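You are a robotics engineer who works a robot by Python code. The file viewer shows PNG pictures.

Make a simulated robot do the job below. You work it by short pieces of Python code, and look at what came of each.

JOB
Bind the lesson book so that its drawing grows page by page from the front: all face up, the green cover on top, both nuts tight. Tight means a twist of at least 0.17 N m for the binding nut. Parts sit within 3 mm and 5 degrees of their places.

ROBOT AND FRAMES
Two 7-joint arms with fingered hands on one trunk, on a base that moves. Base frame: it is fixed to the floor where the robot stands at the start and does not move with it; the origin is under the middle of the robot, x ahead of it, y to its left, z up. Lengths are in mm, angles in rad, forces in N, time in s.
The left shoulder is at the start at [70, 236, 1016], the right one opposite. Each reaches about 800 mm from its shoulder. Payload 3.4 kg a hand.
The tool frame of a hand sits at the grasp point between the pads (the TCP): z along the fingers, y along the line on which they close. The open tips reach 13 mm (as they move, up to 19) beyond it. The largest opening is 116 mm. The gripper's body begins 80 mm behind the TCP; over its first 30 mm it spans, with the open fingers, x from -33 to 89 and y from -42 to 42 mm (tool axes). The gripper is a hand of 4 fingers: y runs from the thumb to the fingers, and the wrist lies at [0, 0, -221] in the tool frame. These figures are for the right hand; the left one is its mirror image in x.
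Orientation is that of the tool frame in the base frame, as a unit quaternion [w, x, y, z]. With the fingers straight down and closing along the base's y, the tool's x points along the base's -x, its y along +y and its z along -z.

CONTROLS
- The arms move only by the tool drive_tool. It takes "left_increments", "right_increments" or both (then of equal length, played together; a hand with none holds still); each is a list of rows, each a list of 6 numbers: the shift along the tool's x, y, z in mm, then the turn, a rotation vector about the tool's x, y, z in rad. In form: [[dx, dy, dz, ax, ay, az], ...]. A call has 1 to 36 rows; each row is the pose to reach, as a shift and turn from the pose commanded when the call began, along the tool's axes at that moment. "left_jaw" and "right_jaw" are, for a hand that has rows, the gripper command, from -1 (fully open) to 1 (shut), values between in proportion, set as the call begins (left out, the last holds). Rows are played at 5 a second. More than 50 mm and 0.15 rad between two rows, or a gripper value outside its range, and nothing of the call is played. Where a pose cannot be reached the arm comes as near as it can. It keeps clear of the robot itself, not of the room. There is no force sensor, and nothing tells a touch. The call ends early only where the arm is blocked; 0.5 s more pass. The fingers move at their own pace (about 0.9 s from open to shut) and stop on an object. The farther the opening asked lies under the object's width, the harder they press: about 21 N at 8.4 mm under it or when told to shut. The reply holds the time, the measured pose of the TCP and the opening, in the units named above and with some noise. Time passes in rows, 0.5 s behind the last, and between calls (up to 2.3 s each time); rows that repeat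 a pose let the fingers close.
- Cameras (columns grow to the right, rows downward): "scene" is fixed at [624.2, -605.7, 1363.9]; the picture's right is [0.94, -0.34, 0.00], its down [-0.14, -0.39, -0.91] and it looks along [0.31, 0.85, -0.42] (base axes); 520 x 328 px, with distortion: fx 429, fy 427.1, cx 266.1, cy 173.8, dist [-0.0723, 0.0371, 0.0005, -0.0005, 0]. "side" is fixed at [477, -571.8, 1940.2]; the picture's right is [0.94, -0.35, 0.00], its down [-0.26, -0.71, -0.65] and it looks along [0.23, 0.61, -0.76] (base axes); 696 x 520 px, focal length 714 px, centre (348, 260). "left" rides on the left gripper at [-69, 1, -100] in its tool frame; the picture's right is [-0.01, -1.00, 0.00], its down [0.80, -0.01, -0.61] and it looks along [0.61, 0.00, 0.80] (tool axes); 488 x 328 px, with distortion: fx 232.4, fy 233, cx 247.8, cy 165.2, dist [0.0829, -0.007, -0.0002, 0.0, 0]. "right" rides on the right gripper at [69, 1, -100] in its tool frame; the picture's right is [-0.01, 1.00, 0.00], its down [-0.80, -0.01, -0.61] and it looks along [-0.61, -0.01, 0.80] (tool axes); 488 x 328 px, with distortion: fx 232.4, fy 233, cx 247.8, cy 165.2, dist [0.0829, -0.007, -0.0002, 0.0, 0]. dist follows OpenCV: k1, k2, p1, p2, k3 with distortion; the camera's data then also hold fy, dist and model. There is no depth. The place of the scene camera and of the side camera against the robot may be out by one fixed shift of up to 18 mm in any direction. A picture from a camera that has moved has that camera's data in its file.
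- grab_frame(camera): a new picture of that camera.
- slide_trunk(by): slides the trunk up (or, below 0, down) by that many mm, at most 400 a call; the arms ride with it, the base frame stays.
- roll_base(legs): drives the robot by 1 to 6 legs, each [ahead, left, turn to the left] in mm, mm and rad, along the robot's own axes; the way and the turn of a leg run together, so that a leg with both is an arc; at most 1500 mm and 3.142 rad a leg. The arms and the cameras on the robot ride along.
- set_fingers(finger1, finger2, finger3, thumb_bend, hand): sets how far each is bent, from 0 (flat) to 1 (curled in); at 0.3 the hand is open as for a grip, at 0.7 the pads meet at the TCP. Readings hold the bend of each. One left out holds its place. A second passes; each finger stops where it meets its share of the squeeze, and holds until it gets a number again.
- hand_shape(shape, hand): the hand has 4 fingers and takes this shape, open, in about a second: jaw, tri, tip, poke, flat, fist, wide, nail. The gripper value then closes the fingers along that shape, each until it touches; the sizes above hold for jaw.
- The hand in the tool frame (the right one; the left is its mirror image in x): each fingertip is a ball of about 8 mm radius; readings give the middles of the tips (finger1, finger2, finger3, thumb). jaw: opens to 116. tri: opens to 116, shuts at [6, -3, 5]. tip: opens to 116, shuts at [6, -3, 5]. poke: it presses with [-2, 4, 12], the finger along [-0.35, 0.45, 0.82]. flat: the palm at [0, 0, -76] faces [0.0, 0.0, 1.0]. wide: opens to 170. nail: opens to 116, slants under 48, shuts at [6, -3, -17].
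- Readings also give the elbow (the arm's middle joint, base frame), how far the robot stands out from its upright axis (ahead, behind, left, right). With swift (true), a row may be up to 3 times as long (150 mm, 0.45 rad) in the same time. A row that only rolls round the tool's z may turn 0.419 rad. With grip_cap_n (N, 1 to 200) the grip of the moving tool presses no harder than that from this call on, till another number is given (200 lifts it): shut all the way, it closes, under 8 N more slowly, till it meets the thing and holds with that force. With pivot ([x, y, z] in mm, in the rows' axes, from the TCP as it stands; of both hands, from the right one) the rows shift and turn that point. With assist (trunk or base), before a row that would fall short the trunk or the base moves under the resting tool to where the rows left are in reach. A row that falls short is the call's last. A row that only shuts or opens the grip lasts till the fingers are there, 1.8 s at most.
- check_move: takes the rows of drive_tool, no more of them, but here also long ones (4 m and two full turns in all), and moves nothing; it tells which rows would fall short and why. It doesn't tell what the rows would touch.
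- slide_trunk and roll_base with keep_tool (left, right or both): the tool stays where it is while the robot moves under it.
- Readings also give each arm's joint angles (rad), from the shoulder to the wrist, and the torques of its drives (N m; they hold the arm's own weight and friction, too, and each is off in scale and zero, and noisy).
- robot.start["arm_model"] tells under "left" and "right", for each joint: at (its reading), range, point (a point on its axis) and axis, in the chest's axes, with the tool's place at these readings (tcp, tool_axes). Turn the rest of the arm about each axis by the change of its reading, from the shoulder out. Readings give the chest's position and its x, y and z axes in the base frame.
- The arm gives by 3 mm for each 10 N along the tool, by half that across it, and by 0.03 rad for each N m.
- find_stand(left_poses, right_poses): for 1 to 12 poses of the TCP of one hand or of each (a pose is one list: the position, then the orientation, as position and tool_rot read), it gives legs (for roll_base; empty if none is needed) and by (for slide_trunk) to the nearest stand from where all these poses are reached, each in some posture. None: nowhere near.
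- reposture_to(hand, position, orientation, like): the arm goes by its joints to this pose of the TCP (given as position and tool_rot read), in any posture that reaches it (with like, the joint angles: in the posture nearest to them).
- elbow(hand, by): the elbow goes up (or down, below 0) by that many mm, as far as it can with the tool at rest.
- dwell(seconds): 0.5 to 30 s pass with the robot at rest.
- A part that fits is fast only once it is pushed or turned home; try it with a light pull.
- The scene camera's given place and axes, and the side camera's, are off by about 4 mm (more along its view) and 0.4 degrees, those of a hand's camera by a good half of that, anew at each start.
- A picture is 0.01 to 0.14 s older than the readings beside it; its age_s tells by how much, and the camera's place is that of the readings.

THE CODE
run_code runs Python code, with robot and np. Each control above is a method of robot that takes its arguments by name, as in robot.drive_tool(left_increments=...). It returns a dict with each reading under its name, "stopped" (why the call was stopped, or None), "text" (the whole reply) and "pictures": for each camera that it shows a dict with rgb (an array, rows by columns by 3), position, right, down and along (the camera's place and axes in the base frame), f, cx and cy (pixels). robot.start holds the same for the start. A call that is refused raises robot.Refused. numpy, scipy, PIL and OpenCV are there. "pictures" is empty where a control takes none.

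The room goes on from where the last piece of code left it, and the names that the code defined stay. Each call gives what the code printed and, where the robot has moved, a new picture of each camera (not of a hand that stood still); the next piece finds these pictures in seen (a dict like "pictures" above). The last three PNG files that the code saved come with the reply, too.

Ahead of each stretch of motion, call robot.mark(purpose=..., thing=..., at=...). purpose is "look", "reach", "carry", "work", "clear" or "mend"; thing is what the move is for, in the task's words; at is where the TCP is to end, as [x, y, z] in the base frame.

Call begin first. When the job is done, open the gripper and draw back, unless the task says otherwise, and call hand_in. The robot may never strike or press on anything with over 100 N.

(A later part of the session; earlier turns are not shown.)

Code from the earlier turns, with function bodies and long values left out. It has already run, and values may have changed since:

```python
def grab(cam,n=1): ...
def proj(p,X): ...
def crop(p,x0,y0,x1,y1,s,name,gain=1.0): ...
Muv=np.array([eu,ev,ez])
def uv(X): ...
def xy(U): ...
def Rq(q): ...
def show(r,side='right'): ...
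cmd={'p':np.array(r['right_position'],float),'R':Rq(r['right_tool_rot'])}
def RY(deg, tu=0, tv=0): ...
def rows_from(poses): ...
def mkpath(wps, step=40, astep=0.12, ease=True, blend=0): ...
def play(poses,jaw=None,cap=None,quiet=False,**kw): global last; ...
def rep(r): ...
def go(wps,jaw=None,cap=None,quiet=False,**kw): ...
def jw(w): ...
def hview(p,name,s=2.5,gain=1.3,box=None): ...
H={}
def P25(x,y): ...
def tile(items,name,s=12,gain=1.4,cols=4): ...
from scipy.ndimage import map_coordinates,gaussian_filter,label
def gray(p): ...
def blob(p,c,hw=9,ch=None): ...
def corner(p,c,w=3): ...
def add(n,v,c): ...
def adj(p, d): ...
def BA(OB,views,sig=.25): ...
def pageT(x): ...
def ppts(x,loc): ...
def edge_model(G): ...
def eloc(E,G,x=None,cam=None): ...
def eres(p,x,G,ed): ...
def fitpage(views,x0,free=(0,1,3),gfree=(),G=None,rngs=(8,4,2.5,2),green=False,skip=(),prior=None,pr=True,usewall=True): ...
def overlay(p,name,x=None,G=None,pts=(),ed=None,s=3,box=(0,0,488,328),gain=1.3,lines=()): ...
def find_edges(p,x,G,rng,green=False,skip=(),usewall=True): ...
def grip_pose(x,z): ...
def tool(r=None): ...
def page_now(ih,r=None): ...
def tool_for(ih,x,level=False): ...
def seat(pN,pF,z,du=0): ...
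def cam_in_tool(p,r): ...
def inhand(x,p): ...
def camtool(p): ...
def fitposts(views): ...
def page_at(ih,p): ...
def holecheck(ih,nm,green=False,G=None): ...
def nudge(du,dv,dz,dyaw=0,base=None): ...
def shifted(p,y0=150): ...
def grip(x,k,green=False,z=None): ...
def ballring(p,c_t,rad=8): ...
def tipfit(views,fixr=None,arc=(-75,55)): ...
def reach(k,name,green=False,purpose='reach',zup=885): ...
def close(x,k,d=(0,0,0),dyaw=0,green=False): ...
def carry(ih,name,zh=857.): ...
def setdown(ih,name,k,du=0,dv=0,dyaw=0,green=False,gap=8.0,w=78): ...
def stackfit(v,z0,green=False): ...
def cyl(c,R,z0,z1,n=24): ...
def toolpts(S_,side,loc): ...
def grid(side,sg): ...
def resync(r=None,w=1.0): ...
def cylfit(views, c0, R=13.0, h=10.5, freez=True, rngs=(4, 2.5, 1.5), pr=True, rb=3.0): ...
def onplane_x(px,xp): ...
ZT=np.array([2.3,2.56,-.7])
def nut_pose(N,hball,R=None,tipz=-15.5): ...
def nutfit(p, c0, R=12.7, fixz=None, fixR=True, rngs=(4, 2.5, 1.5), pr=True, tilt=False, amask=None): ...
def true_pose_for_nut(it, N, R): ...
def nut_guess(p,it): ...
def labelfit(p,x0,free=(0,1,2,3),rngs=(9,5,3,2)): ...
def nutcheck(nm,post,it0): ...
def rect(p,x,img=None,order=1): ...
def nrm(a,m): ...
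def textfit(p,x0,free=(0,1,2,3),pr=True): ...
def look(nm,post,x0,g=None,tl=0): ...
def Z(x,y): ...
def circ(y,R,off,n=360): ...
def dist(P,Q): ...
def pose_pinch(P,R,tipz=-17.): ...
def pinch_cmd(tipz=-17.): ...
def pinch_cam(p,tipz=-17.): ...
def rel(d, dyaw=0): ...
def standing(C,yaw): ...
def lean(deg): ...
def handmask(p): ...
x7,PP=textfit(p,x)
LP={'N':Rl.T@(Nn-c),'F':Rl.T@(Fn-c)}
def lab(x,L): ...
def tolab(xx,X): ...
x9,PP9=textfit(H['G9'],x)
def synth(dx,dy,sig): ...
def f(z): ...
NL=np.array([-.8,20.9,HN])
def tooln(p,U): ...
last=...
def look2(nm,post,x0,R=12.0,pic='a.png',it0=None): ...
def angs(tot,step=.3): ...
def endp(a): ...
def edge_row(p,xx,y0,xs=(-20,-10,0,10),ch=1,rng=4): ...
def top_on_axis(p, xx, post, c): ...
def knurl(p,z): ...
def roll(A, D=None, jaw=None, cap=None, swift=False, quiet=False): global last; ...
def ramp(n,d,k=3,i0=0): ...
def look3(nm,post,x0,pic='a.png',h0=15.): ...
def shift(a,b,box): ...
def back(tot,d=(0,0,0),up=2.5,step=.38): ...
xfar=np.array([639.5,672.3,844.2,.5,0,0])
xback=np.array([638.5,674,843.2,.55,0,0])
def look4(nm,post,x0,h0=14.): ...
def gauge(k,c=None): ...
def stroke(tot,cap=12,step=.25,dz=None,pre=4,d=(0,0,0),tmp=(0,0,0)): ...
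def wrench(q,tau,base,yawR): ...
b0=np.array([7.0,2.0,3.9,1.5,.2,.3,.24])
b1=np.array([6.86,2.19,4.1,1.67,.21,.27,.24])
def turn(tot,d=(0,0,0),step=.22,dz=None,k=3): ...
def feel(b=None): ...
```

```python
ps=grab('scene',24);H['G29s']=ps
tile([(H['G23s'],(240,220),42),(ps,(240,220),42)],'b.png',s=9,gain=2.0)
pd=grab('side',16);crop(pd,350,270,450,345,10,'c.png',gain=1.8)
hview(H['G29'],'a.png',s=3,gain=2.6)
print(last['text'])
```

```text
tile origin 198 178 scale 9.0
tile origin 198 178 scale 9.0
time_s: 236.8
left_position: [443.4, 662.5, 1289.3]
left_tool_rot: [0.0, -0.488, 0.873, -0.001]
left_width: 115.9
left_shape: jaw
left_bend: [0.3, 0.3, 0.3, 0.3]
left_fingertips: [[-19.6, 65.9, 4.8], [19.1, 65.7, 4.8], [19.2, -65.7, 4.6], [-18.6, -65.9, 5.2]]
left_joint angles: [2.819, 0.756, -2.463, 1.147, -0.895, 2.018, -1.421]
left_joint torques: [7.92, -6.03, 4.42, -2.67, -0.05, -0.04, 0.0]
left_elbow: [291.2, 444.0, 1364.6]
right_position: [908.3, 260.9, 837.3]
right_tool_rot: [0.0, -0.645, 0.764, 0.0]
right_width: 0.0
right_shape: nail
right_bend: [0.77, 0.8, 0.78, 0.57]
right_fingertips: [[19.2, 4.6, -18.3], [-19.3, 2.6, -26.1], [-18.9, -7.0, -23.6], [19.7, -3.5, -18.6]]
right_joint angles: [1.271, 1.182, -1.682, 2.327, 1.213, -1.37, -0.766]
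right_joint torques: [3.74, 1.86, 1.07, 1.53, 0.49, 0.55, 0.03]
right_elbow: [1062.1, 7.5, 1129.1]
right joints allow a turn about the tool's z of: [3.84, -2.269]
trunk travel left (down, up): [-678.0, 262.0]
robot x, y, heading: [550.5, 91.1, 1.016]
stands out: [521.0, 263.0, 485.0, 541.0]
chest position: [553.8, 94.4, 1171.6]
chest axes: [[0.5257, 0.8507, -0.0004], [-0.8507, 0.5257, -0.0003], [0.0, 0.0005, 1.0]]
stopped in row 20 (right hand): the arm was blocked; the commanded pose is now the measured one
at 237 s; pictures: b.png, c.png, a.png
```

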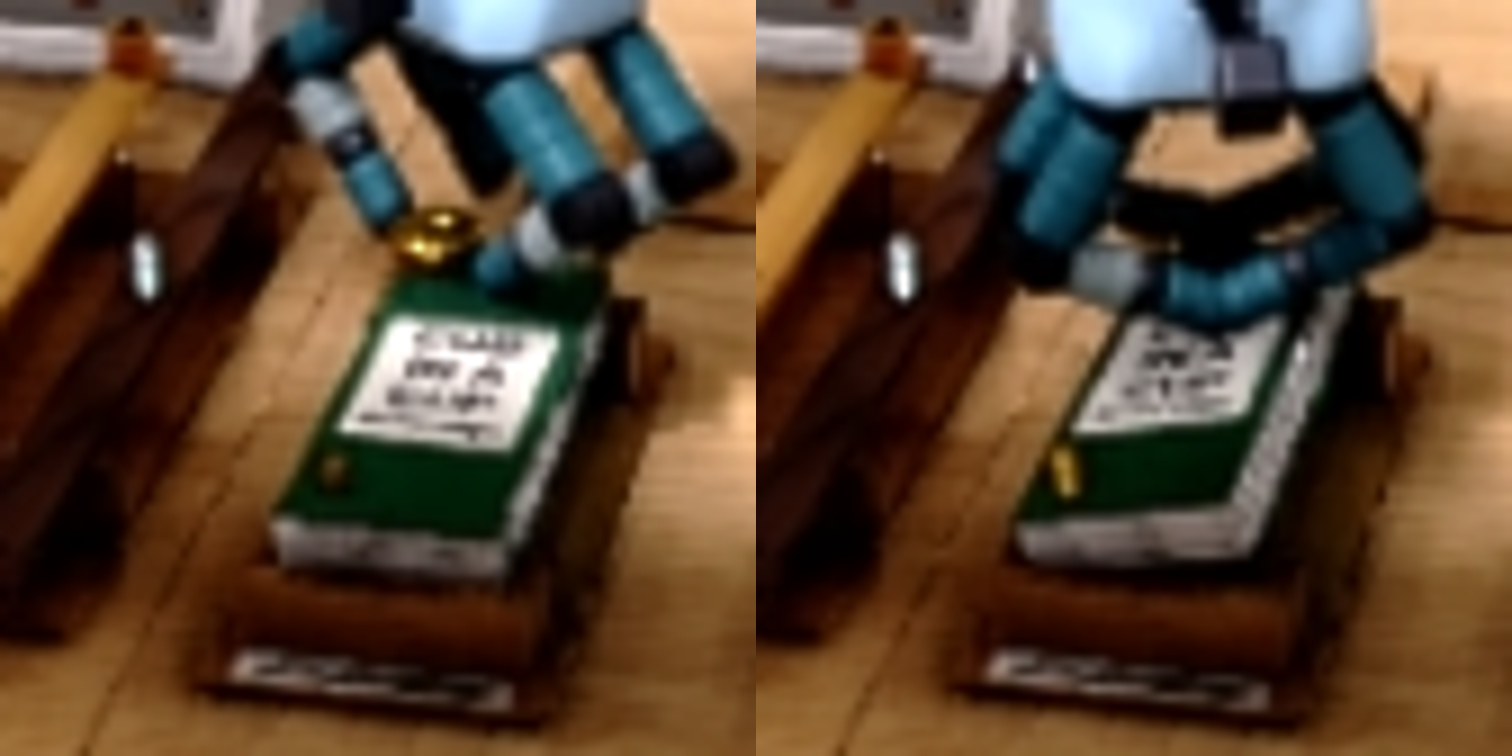

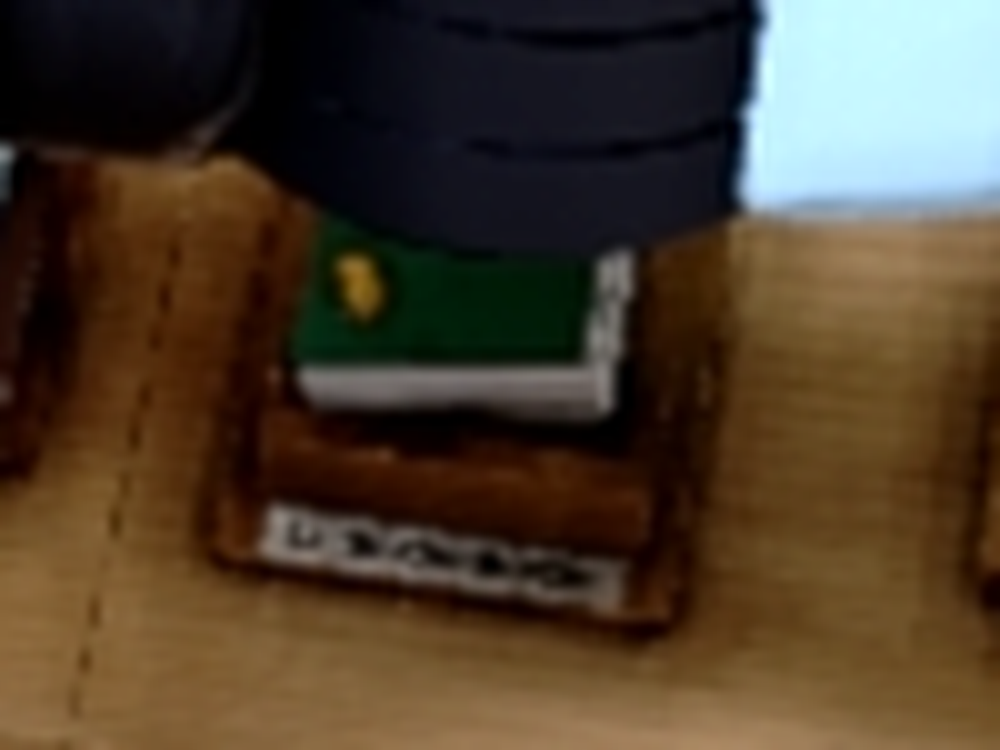

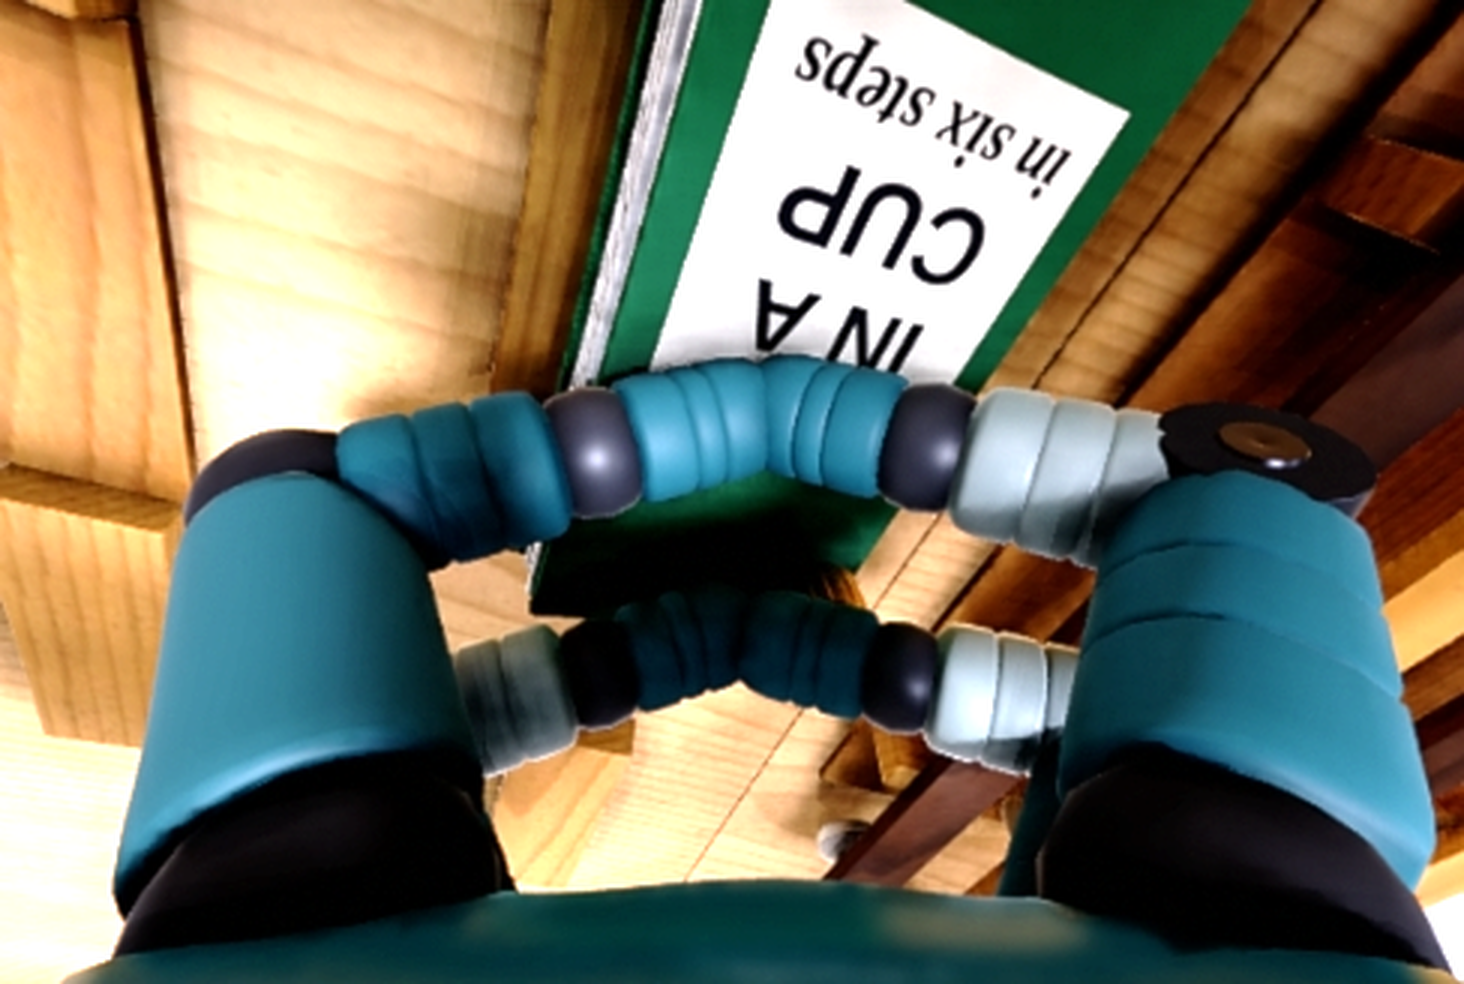

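```python
resync()
w=[nudge(.5,0,2),nudge(2,0,4),nudge(4.5,0,6),nudge(7,0,8),nudge(8.5,0,11),nudge(9,0,14)]
robot.mark(purpose='mend',thing='lesson book',at=[float(a) for a in w[-1][0]])
play(w); print(last['right_fingertips']); feel()
p=H['G30']=grab('right',8); x,PP=textfit(p,x9,pr=False); x,PP=textfit(p,x,free=(0,1,2,3,4,5))
ps=grab('scene',24);H['G30s']=ps
tile([(H['G23s'],(240,220),42),(ps,(240,220),42)],'b.png',s=9,gain=2.0)
hview(p,'a.png',s=3,gain=2.2)
```

```text
resync [632.31 703.52 837.44]
t 238.5 stop None ["right joints allow a turn about the tool's z of: [3.84, -2.094]"] | uvz [643.36 702.   849.3 ] err [ 2.05 -1.52 -2.14] rerr [-0.71 -0.38  0.12] w 0.0 elbow [ 904.  555. 1136.]
    q [1.29, 1.227, -1.662, 2.347, 1.255, -1.396, -0.806] tau [6.73, 2.95, 4.01, 2.23, 0.33, 0.1, 0.2] chest z 1172.9
[[19.2, 4.6, -18.3], [-19.5, 4.6, -23.0], [-19.0, -3.9, -23.4], [19.7, -3.5, -18.6]]
force, twist on nut [ 0.79 -1.36  1.79  0.04]
text fit [634.45 667.16 842.68   0.47  -0.21  -0.25] res 0.036 seen 0.67
tile origin 198 178 scale 9.0
tile origin 198 178 scale 9.0
at 238 s; pictures: scene, right, side, b.png, a.png
```

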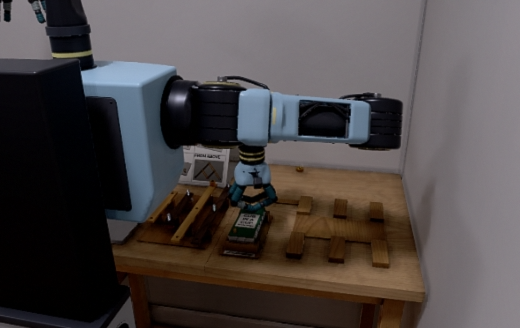

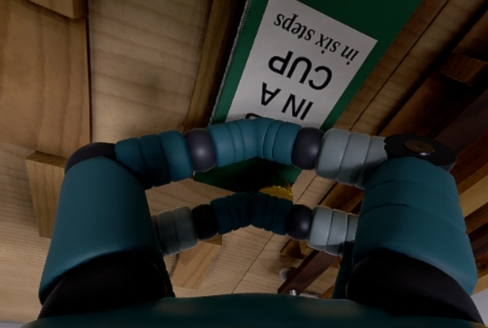

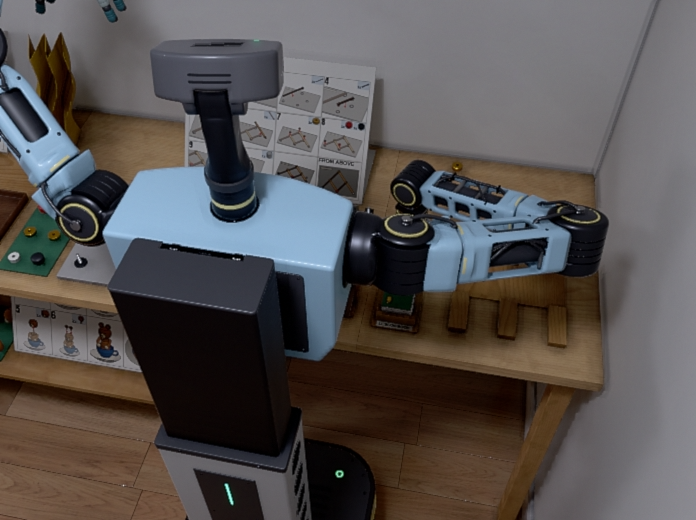

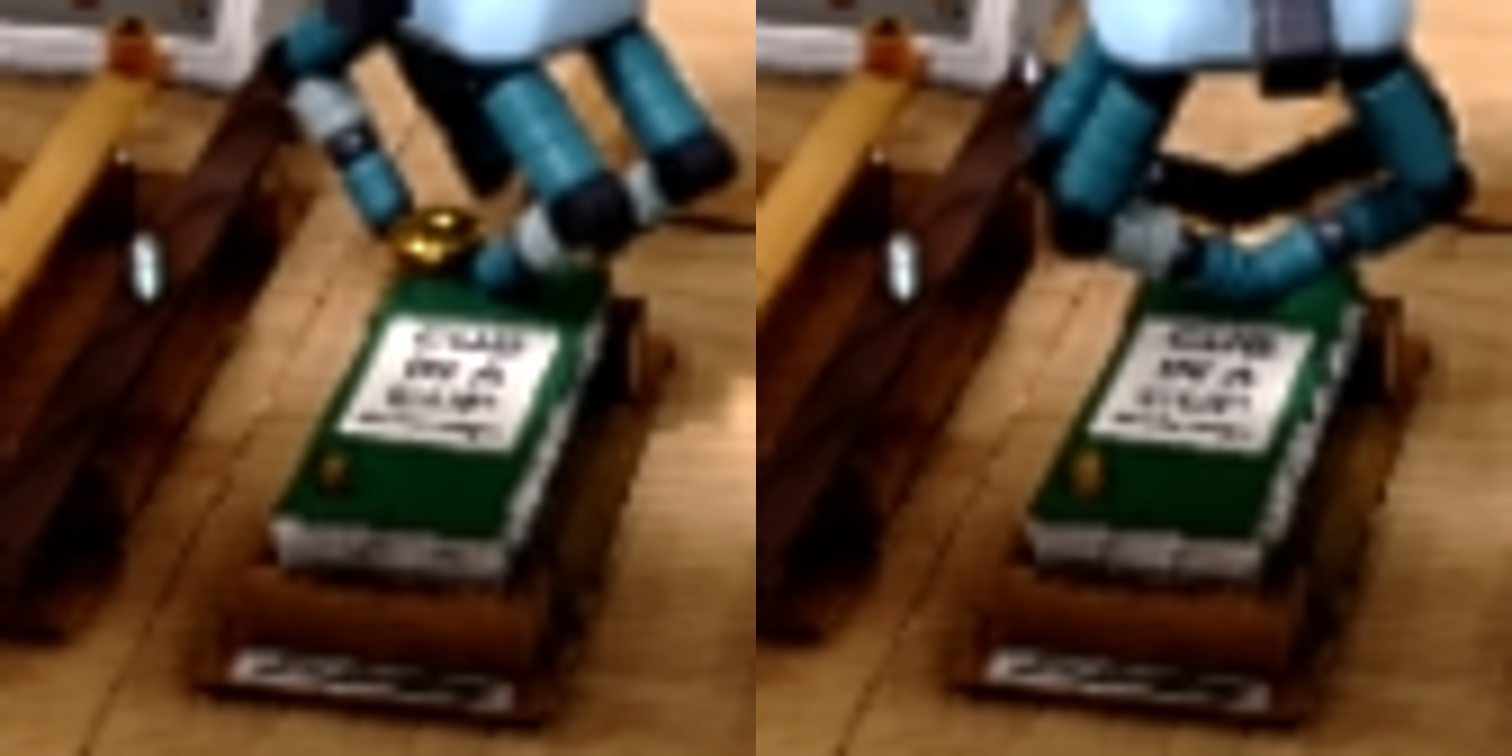

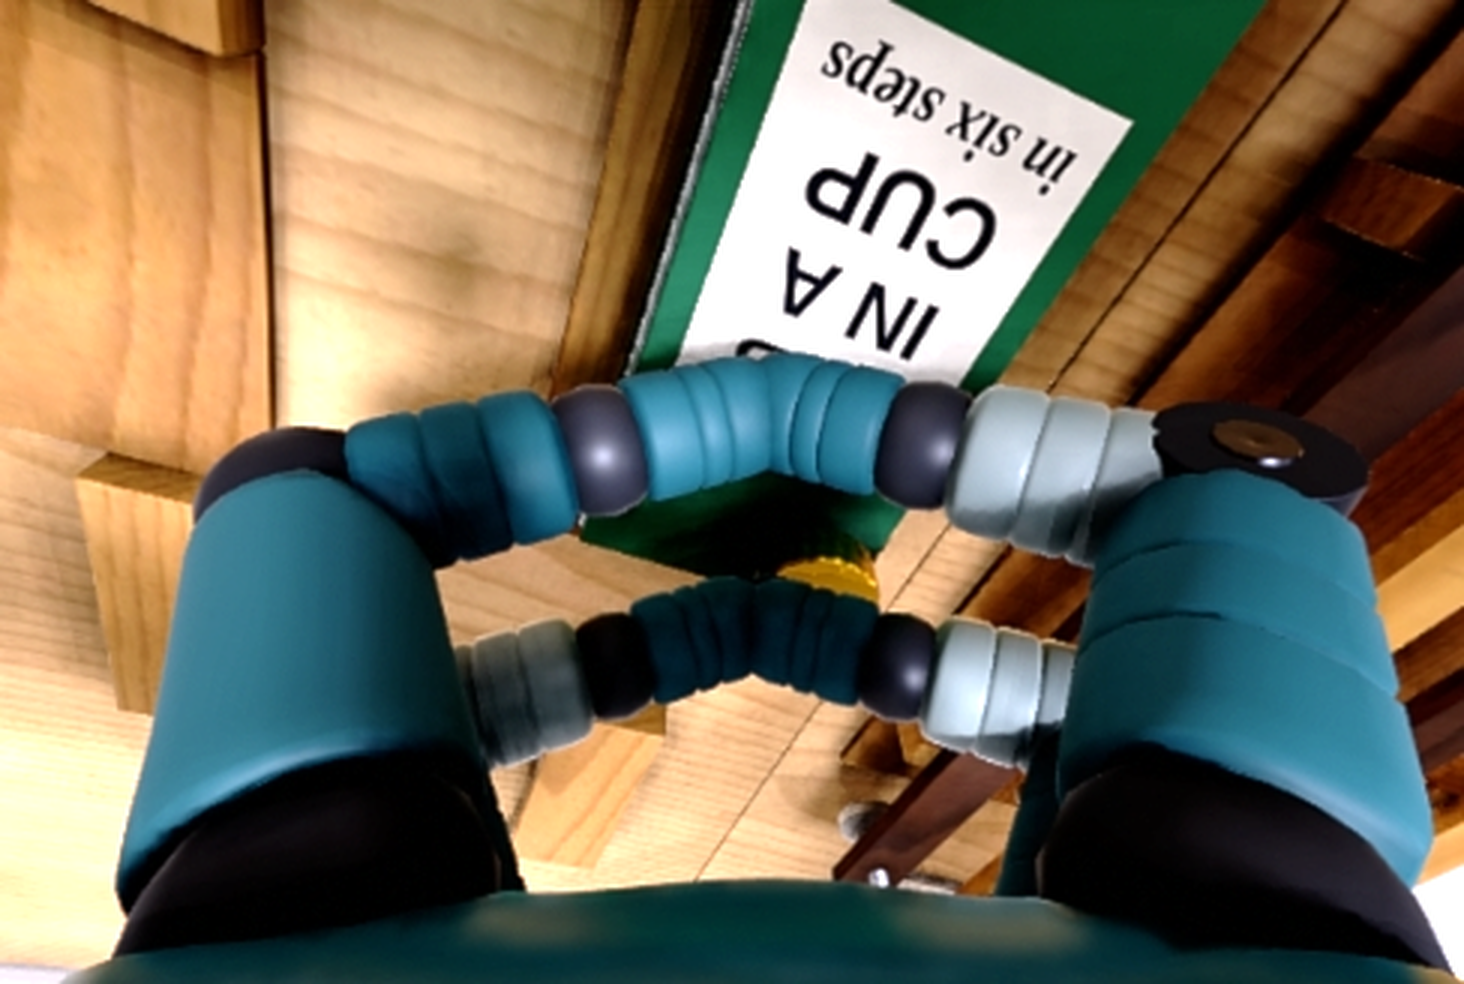

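```python
resync()
NF=lab(x,np.r_[LP['F'][:2]+[-.4,.4],0]); print('axis on cover',NF)
Rw=RY(25)
P,_=pose_pinch(NF+[0,0,8+20],Rw,5.)
robot.mark(purpose='mend',thing='binding nut',at=[float(a) for a in P])
go([(uv(P),Rw)],step=14)
last=robot.hand_shape(shape='jaw',hand='right'); rep(last); print(last['right_fingertips'])
p=H['G31']=grab('right',8); hview(p,'a.png',s=3,gain=1.8)
x,PP=textfit(p,x)
for i in range(3):
    r=robot.grab_frame(camera='right'); print(r.get('right_joint torques'),r.get('right_position'),r.get('right_fingertips'))
```

```text
resync [642.32 702.72 849.29]
axis on cover [616.64 723.73 842.4 ]
t 239.7 stop None ["right joints allow a turn about the tool's z of: [3.84, -2.094]"] | uvz [623.67 707.27 875.7 ] err [-2.34 -2.41  1.  ] rerr [ 0.26 -0.32 -0.46] w 0.0 elbow [ 895.  574. 1141.]
    q [1.333, 1.173, -1.614, 2.367, 1.311, -1.456, -0.785] tau [7.14, 1.44, 3.81, 1.46, 0.28, 0.16, 0.19] chest z 1172.9
t 240.6 stop None [] | uvz [623.67 707.27 875.7 ] err [-2.34 -2.41  1.  ] rerr [ 0.15 -0.28 -0.22] w 114.1 elbow [ 895.  574. 1141.]
    q [1.333, 1.173, -1.614, 2.367, 1.311, -1.456, -0.785] tau [6.52, 2.2, 4.24, 1.34, 0.15, 0.17, 0.28] chest z 1172.9
[[19.6, 62.0, 5.8], [-19.2, 62.4, 6.2], [-18.7, -63.7, 6.4], [18.6, -62.9, 4.4]]
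text fit [635.74 667.58 841.33   0.5   -0.21  -0.25] res 0.039 seen 0.78
None None None
None None None
None None None
at 241 s; pictures: scene, right, side, a.png
```

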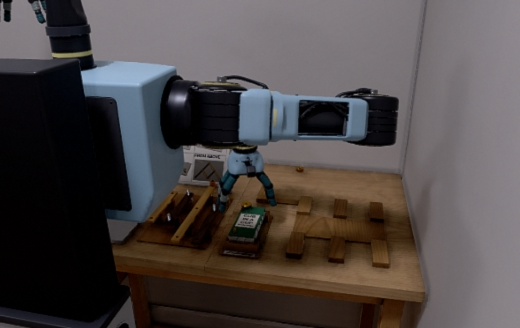

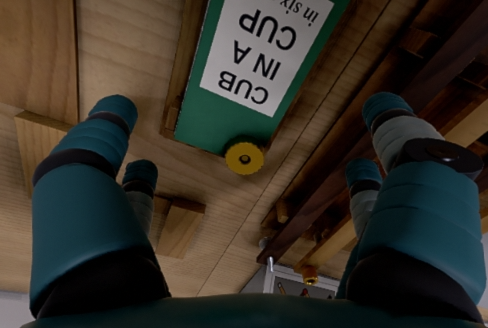

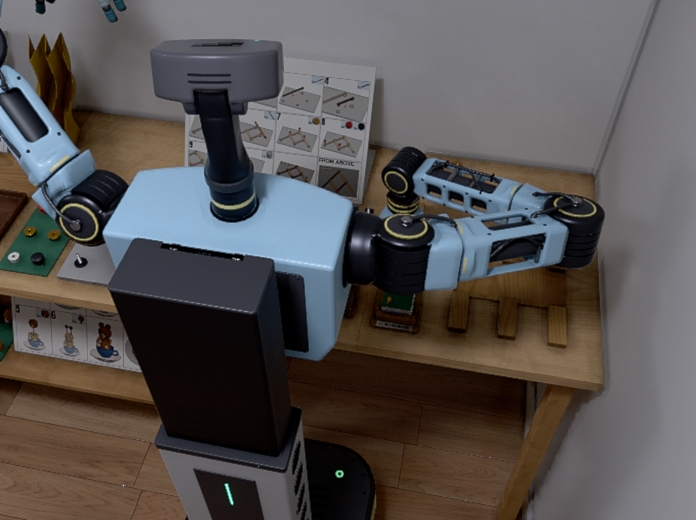

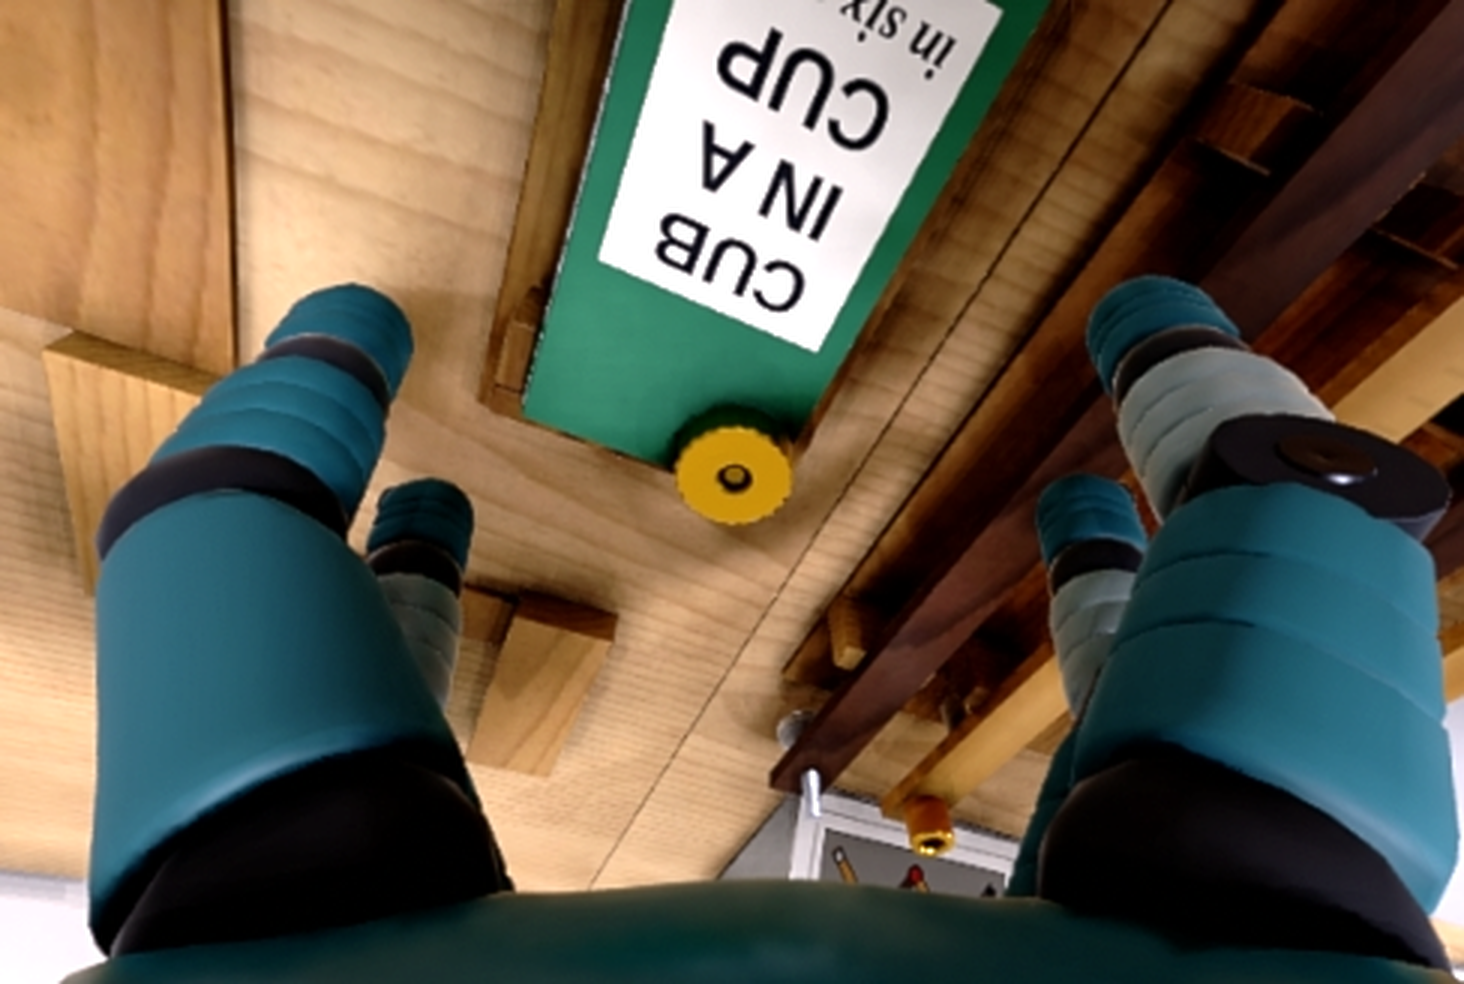

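```python
TZ=5.
def look5(nm,post,x0,h0=12.5,tilt=True,new=True):
    p=grab('right',8) if new else H[nm];H[nm]=p;x0=np.array(x0,float);x0[4:]=0;x,PP=textfit(p,x0,pr=not tilt)
    if tilt:x,PP=textfit(p,x,free=(0,1,2,3,4,5))
    L=np.r_[LP[post][:2],h0];g0=lab(x,L)
    z,it,M=nutfit(p,g0,R=12.2,fixz=g0[2],fixR=False,tilt=False,rngs=(7,5,4,2.5,1.5),pr=False)
    h,lat=top_on_axis(p,x,post,z)
    print('top over cover if on axis %.2f'%h,'lat',lat,'R',z[3],'| at h0: nut top in tool',tooln(p,z[:3]),'| pinch - nut top',nut_guess(p,[-19.25,0,TZ])-z[:3])
    c=proj(p,xy(z[:3]))[0].astype(int);overlay(p,'a.png',pts=list(M[0]),s=4,box=(110,max(c[1]-140,0),390,max(c[1]-140,0)+220),gain=1.6)
    return x,PP,z[:3]
x,PP,T=look5('G31','F',x,new=False)
e=nut_guess(H['G31'],[-19.25,0,TZ])-T; err=uv(last['right_position'])-uv(cmd['p']);print(e,err)
d=-(e-.5*err); d[2]=-(e[2]-.5*err[2])-3.0;print(d)
w=[nudge(d[0]*.3,d[1]*.3,0),nudge(d[0]*.7,d[1]*.7,-1),nudge(d[0],d[1],-4),nudge(d[0],d[1],-10),nudge(d[0],d[1],d[2]+4),nudge(*d)]
robot.mark(purpose='mend',thing='binding nut',at=[float(a) for a in w[-1][0]])
play(w,jaw=jw(36)); print(last['right_fingertips'])
x,PP,T=look5('G32','F',x)
```

```text
text fit [635.73 667.56 841.32   0.45  -0.04  -0.56] res 0.039 seen 0.78
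top over cover if on axis 14.08 lat [0.84 0.35] R 12.38169816702786 | at h0: nut top in tool [-18.98  -4.32  20.27] | pinch - nut top [-4.1  -1.64 15.24]
[-4.1  -1.64 15.24] [-2.34 -2.41  1.  ]
[  2.93   0.43 -17.74]
t 243.7 stop None ["right joints allow a turn about the tool's z of: [3.84, -2.094]"] | uvz [629.43 708.62 856.9 ] err [ 0.49 -1.49 -0.06] rerr [ 0.15 -0.28 -0.22] w 34.4 elbow [ 897.  574. 1134.]
    q [1.297, 1.176, -1.637, 2.342, 1.264, -1.419, -0.803] tau [6.19, 2.54, 3.62, 1.88, 0.2, 0.34, 0.26] chest z 1172.9
[[18.8, 26.4, 4.8], [-18.9, 25.6, 5.0], [-18.7, -26.5, 5.3], [19.3, -25.3, 5.6]]
text fit [635.91 666.57 843.04   0.42  -0.04  -0.78] res 0.042 seen 0.74
top over cover if on axis 14.26 lat [0.74 0.36] R 12.289864625599135 | at h0: nut top in tool [-20.28   0.37   3.07] | pinch - nut top [ 0.77 -0.77 -1.93]
at 244 s; pictures: scene, right, side, a.png
```

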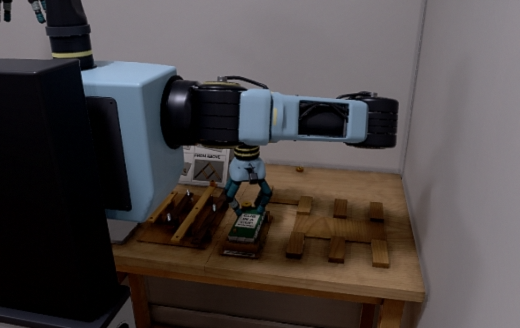

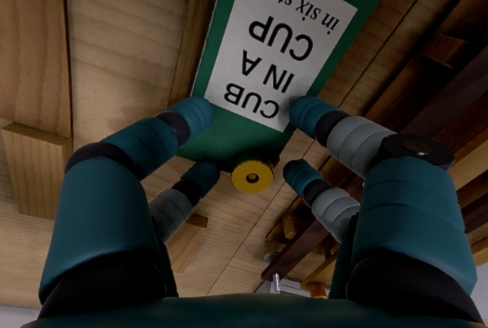

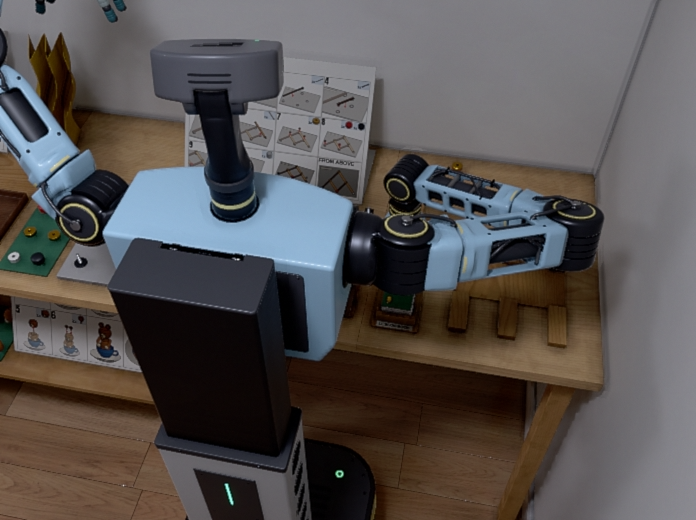

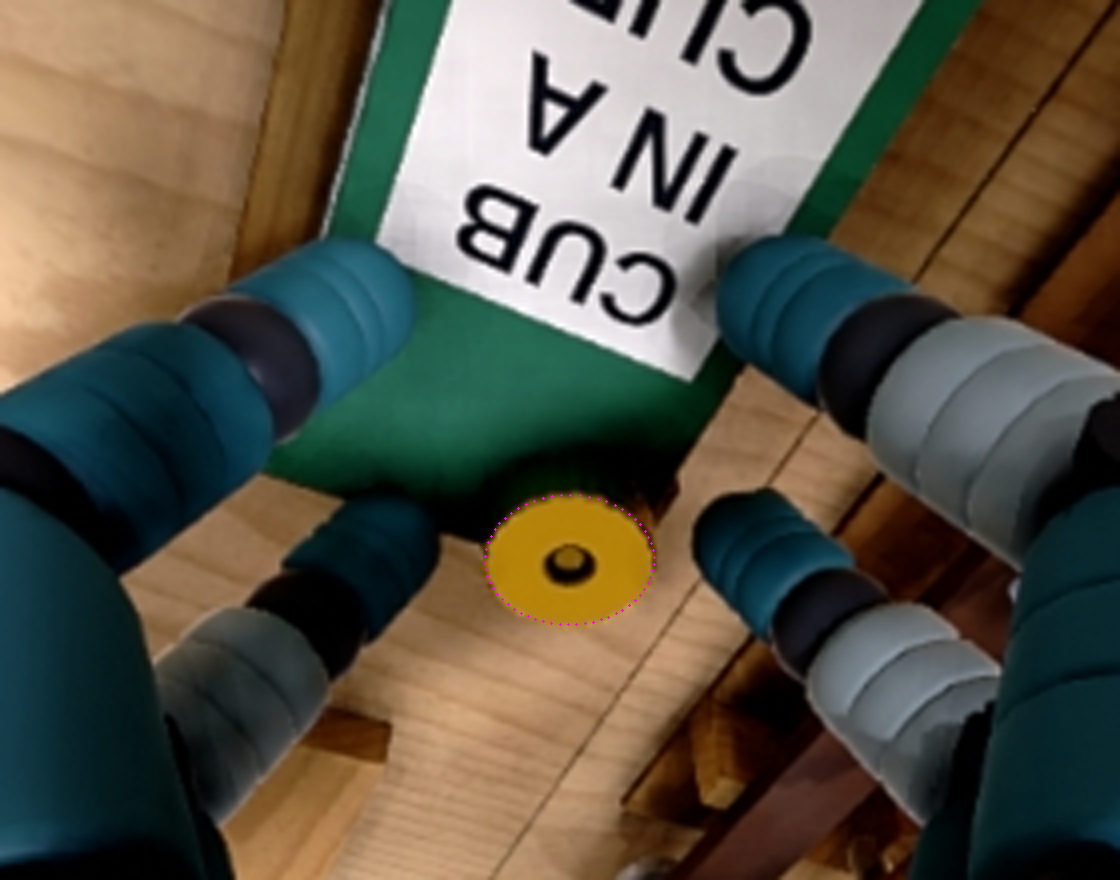

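```python
p=H['G32']
pts=[]
for c in ([-19,26,5],[-19,-26,5],[19,26,5],[19,-26,5]): pts+=ballring(p,np.array(c)+ZT)
overlay(p,'a.png',pts=pts,s=6,box=(170,100,335,225),gain=2.2)
tile([(H['G28'],(253,207),28),(H['G32'],(252,200),28)],'b.png',s=12,gain=1.3)
```

```text
tile origin 225 179 scale 12.0
tile origin 224 172 scale 12.0
at 244 s; pictures: a.png, b.png
```

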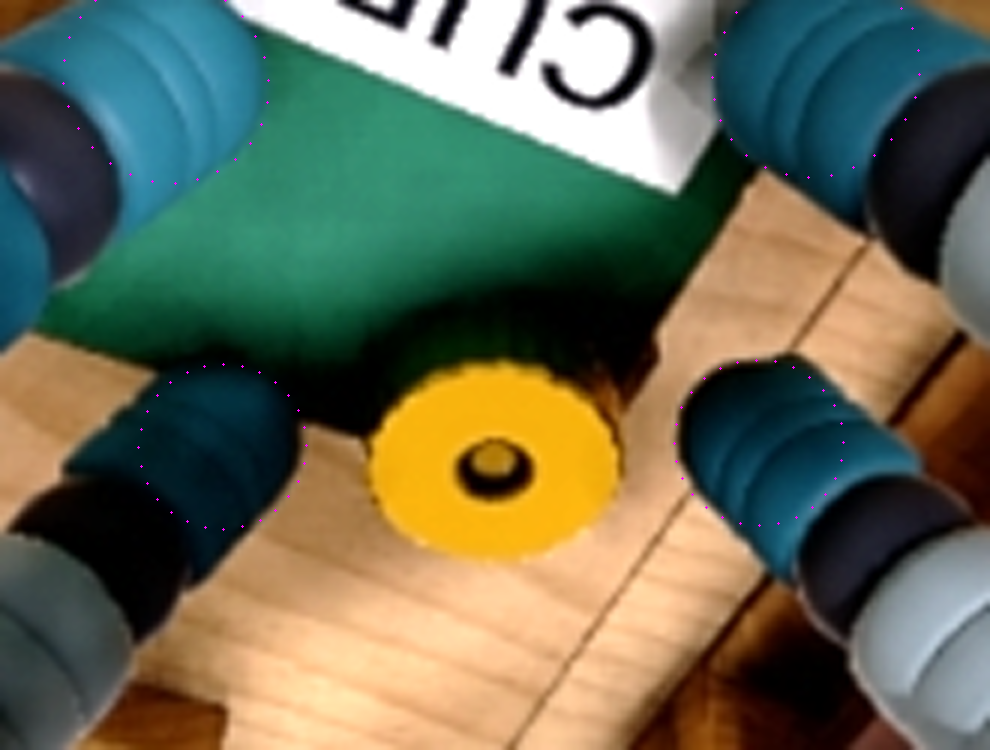

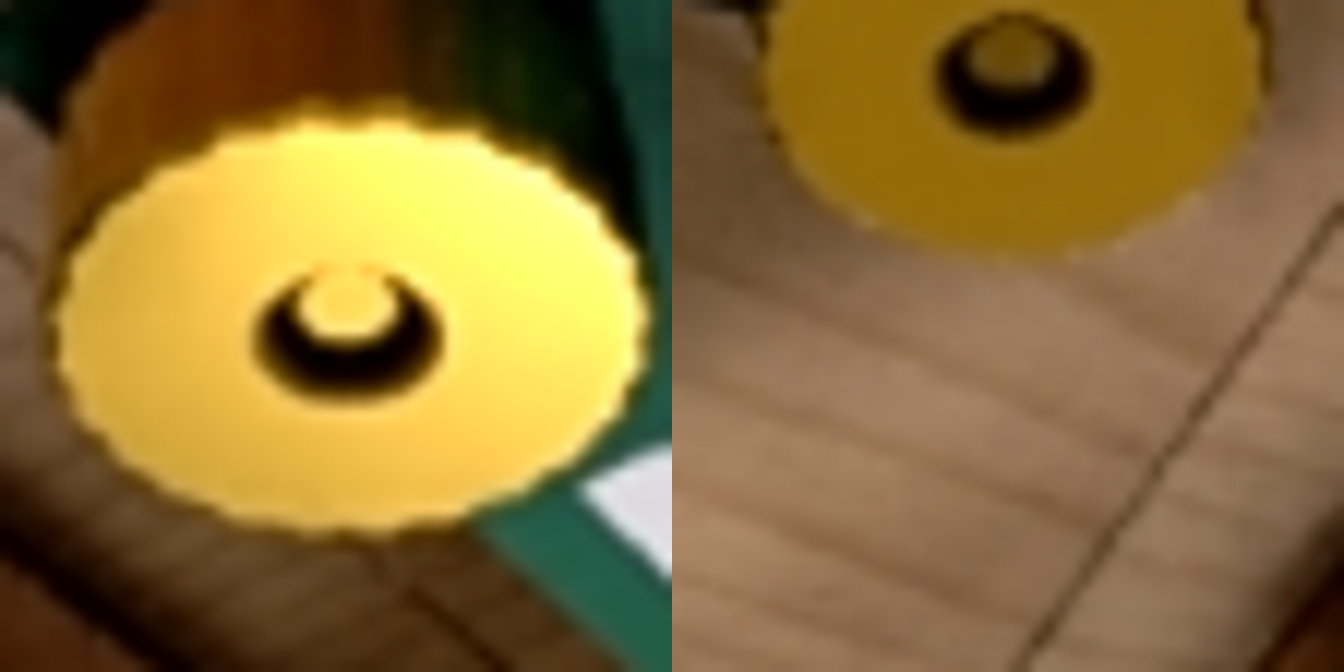

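```python
d=np.array([-.4,.3,-2.7])
robot.mark(purpose='work',thing='binding nut',at=[float(a) for a in nudge(*d)[0]])
play([nudge(*d)]*5,jaw=1,cap=200); print(last['right_fingertips']); feel()
x,PP,T=look5('G33','F',x,13.2)
```

```text
t 245.3 stop None ["right joints allow a turn about the tool's z of: [3.84, -2.094]"] | uvz [628.26 707.66 856.4 ] err [-0.28 -2.75  2.14] rerr [ 0.04 -0.25 -0.22] w 1.2 elbow [ 895.  573. 1132.]
    q [1.293, 1.175, -1.637, 2.34, 1.262, -1.417, -0.803] tau [6.43, 2.42, 3.5, 0.8, 0.03, 0.02, 0.25] chest z 1172.9
[[19.2, 7.2, 4.9], [-18.8, 21.1, 5.1], [-18.7, -19.1, 4.7], [19.5, -5.6, 5.2]]
force, twist on nut [ 1.48  0.51 -2.03  0.02]
text fit [634.32 666.63 842.33   0.32   0.21  -0.3 ] res 0.039 seen 0.58
top over cover if on axis 14.06 lat [0.75 0.36] R 12.083135233880641 | at h0: nut top in tool [-19.7    0.09   0.8 ] | pinch - nut top [ 0.28 -0.36 -4.2 ]
at 245 s; pictures: scene, right, side, a.png
```

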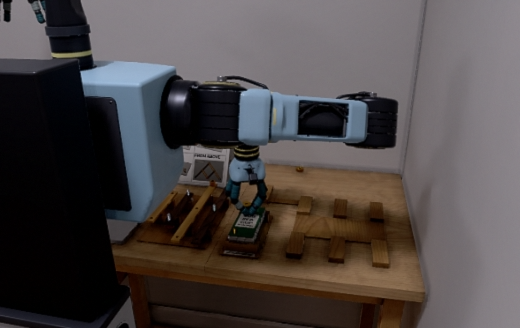

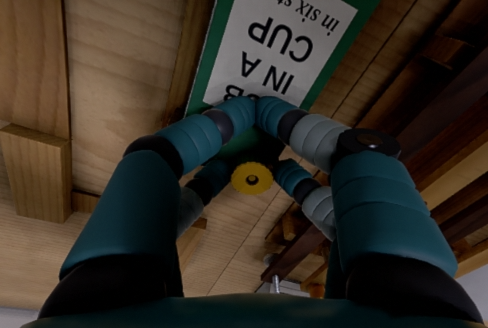

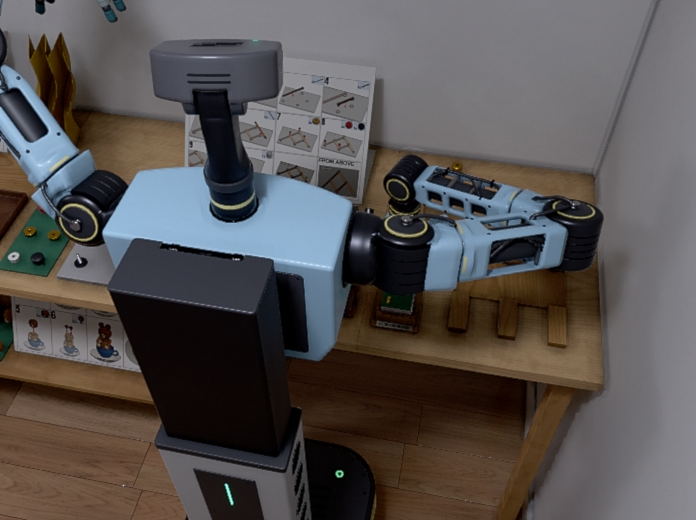

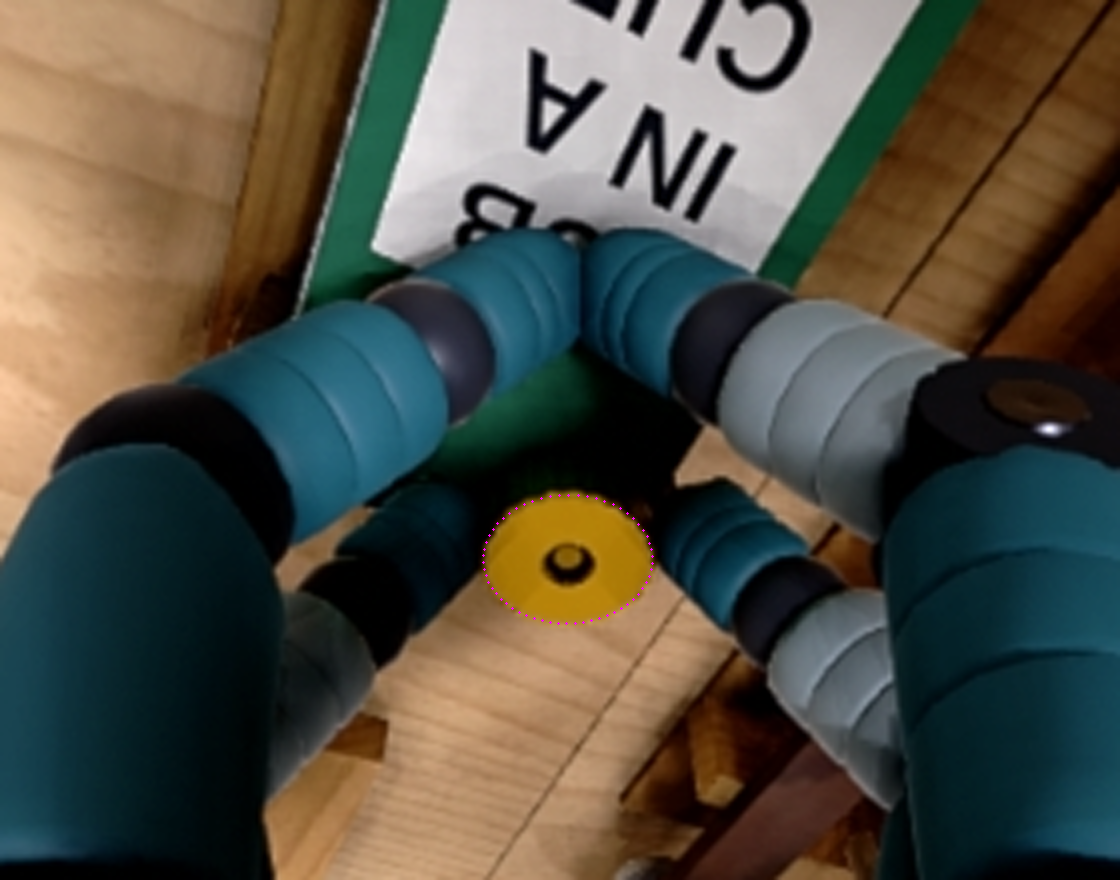

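```python
last=robot.dwell(seconds=.8); print(last['right_fingertips'],last['right_bend'],last['right_width']); feel()
```

```text
[[19.5, 6.0, 4.1], [-19.1, 17.7, 4.1], [-19.0, -15.3, 3.4], [18.7, -2.0, 4.2]] [0.71, 0.64, 0.65, 0.7] 2.4
force, twist on nut [0.23 0.77 0.36 0.01]
at 246 s; pictures: scene, side
```

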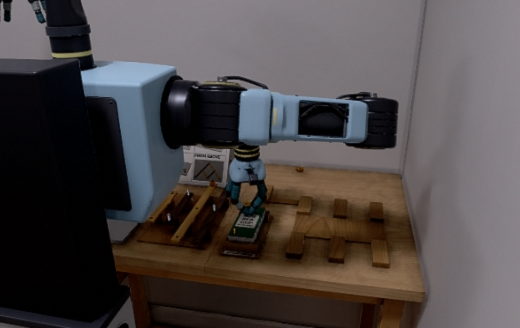

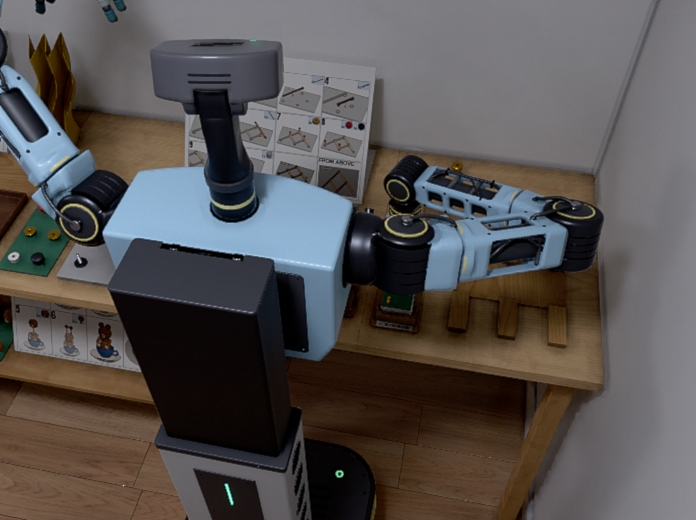

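```python
def rimprof(p,T,r0=12.2):
    a=np.linspace(0,2*np.pi,480,endpoint=False);im=p['rgbf'];yel=im[...,1]-im[...,2]-.25*im[...,0];rr=np.arange(r0-1.5,r0+1.8,.05)
    Q=T+np.stack([np.outer(np.cos(a),rr),np.outer(np.sin(a),rr),np.zeros((len(a),len(rr)))],-1)
    q=proj(p,xy(Q.reshape(-1,3)));g=map_coordinates(yel,[q[:,1],q[:,0]],order=3).reshape(len(a),-1)
    return a,g,rr
def phase(p,T,n=24,pr=True):
    a,g,rr=rimprof(p,T);t,R=camtool(p);ax=Muv@R[:,0];a0=np.arctan2(ax[1],ax[0])
    s=g.sum(1)*.05/np.maximum(g[:,:6].mean(1)-g[:,-6:].mean(1),8);s=s-gaussian_filter(s,12,mode='wrap')
    out=[]
    for c in (a0+np.pi,a0):
        w=np.exp(-.5*(np.angle(np.exp(1j*(a-c)))/.55)**4);v=(w*s*np.exp(-1j*n*a)).sum()/w.sum()*2;out.append((round(abs(v),3),round(-np.degrees(np.angle(v))/n%(360/n),1)))
    return out
T7=lab(x7,NL);T7=nutfit(H['G7'],T7,R=12.3,fixz=T7[2],fixR=False,pr=False)[0][:3]
a,g,rr=rimprof(H['G7'],T7);s=g.sum(1);F=abs(np.fft.rfft(s-gaussian_filter(s,20,mode='wrap')));print('teeth',np.argsort(-F[10:60])[:4]+10,np.sort(-F[10:60])[:4])
x,PP,T=look5('G34','F',x,13.2);T34=T
for k in ['G32','G33','G34']:
    xx,_,TT=look5(k,'F',x,13.2,new=False);print(k,phase(H[k],TT))
turn(.52,step=.1,dz=0); feel()
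x,PP,T=look5('G35','F',x,13.2);print(phase(H['G35'],T))
```

```text
teeth [10 17 11 24] [-34797.42 -22135.72 -18635.44 -18560.83]
text fit [636.52 665.41 841.6    0.28   0.02  -0.47] res 0.039 seen 0.59
top over cover if on axis 14.11 lat [0.75 0.36] R 12.180611041918324 | at h0: nut top in tool [-20.14   0.53  -0.02] | pinch - nut top [ 0.87 -0.57 -5.02]
text fit [635.91 666.57 843.03   0.41  -0.03  -0.8 ] res 0.042 seen 0.74
top over cover if on axis 14.25 lat [0.75 0.36] R 12.215520340374235 | at h0: nut top in tool [-19.67   0.35   2.36] | pinch - nut top [ 0.51 -0.22 -2.63]
G32 [(np.float64(0.04), np.float64(3.8)), (np.float64(0.029), np.float64(7.8))]
text fit [634.32 666.63 842.33   0.32   0.21  -0.3 ] res 0.039 seen 0.58
top over cover if on axis 14.06 lat [0.75 0.36] R 12.083673651807539 | at h0: nut top in tool [-19.7    0.09   0.79] | pinch - nut top [ 0.28 -0.36 -4.21]
G33 [(np.float64(0.038), np.float64(6.7)), (np.float64(0.044), np.float64(7.5))]
text fit [636.52 665.41 841.6    0.28   0.03  -0.45] res 0.039 seen 0.59
top over cover if on axis 14.10 lat [0.75 0.36] R 12.180596093956048 | at h0: nut top in tool [-20.12   0.53  -0.03] | pinch - nut top [ 0.86 -0.55 -5.03]
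G34 [(np.float64(0.052), np.float64(5.4)), (np.float64(0.064), np.float64(7.3))]
t 248.6 stop stopped in row 7 (right hand): the arm was blocked; the commanded pose is now the measured one ["right joints allow a turn about the tool's z of: [3.316, -2.618]", 'stopped in row 7 (right hand): the arm was blocked; the commanded pose is now the measured one'] | uvz [618.55 694.52 860.7 ] err [ -0.26 -13.9    6.44] rerr [-0.69 -0.25  6.8 ] w 1.5 elbow [ 893.  577. 1129.]
    q [1.26, 1.159, -1.599, 2.374, 1.265, -1.454, -0.367] tau [7.25, 3.4, 4.93, -0.13, -1.02, 0.48, 0.24] chest z 1171.6
[[18.9, 7.5, 5.1], [-19.6, 3.0, -0.6], [-19.5, -4.2, -0.2], [18.6, 3.8, -0.8]]
force, twist on nut [ 1.21  6.04 -3.09  0.03]
text fit [634.5  668.85 846.77   0.65  -3.36  -2.08] res 0.060 seen 0.60
top over cover if on axis 12.02 lat [0.79 0.05] R 13.296025428323311 | at h0: nut top in tool [-31.98  -0.07   4.02] | pinch - nut top [  0.4  -12.73  -0.82]
[(np.float64(0.136), np.float64(7.7)), (np.float64(0.309), np.float64(6.8))]
at 249 s; pictures: scene, right, side, a.png
```

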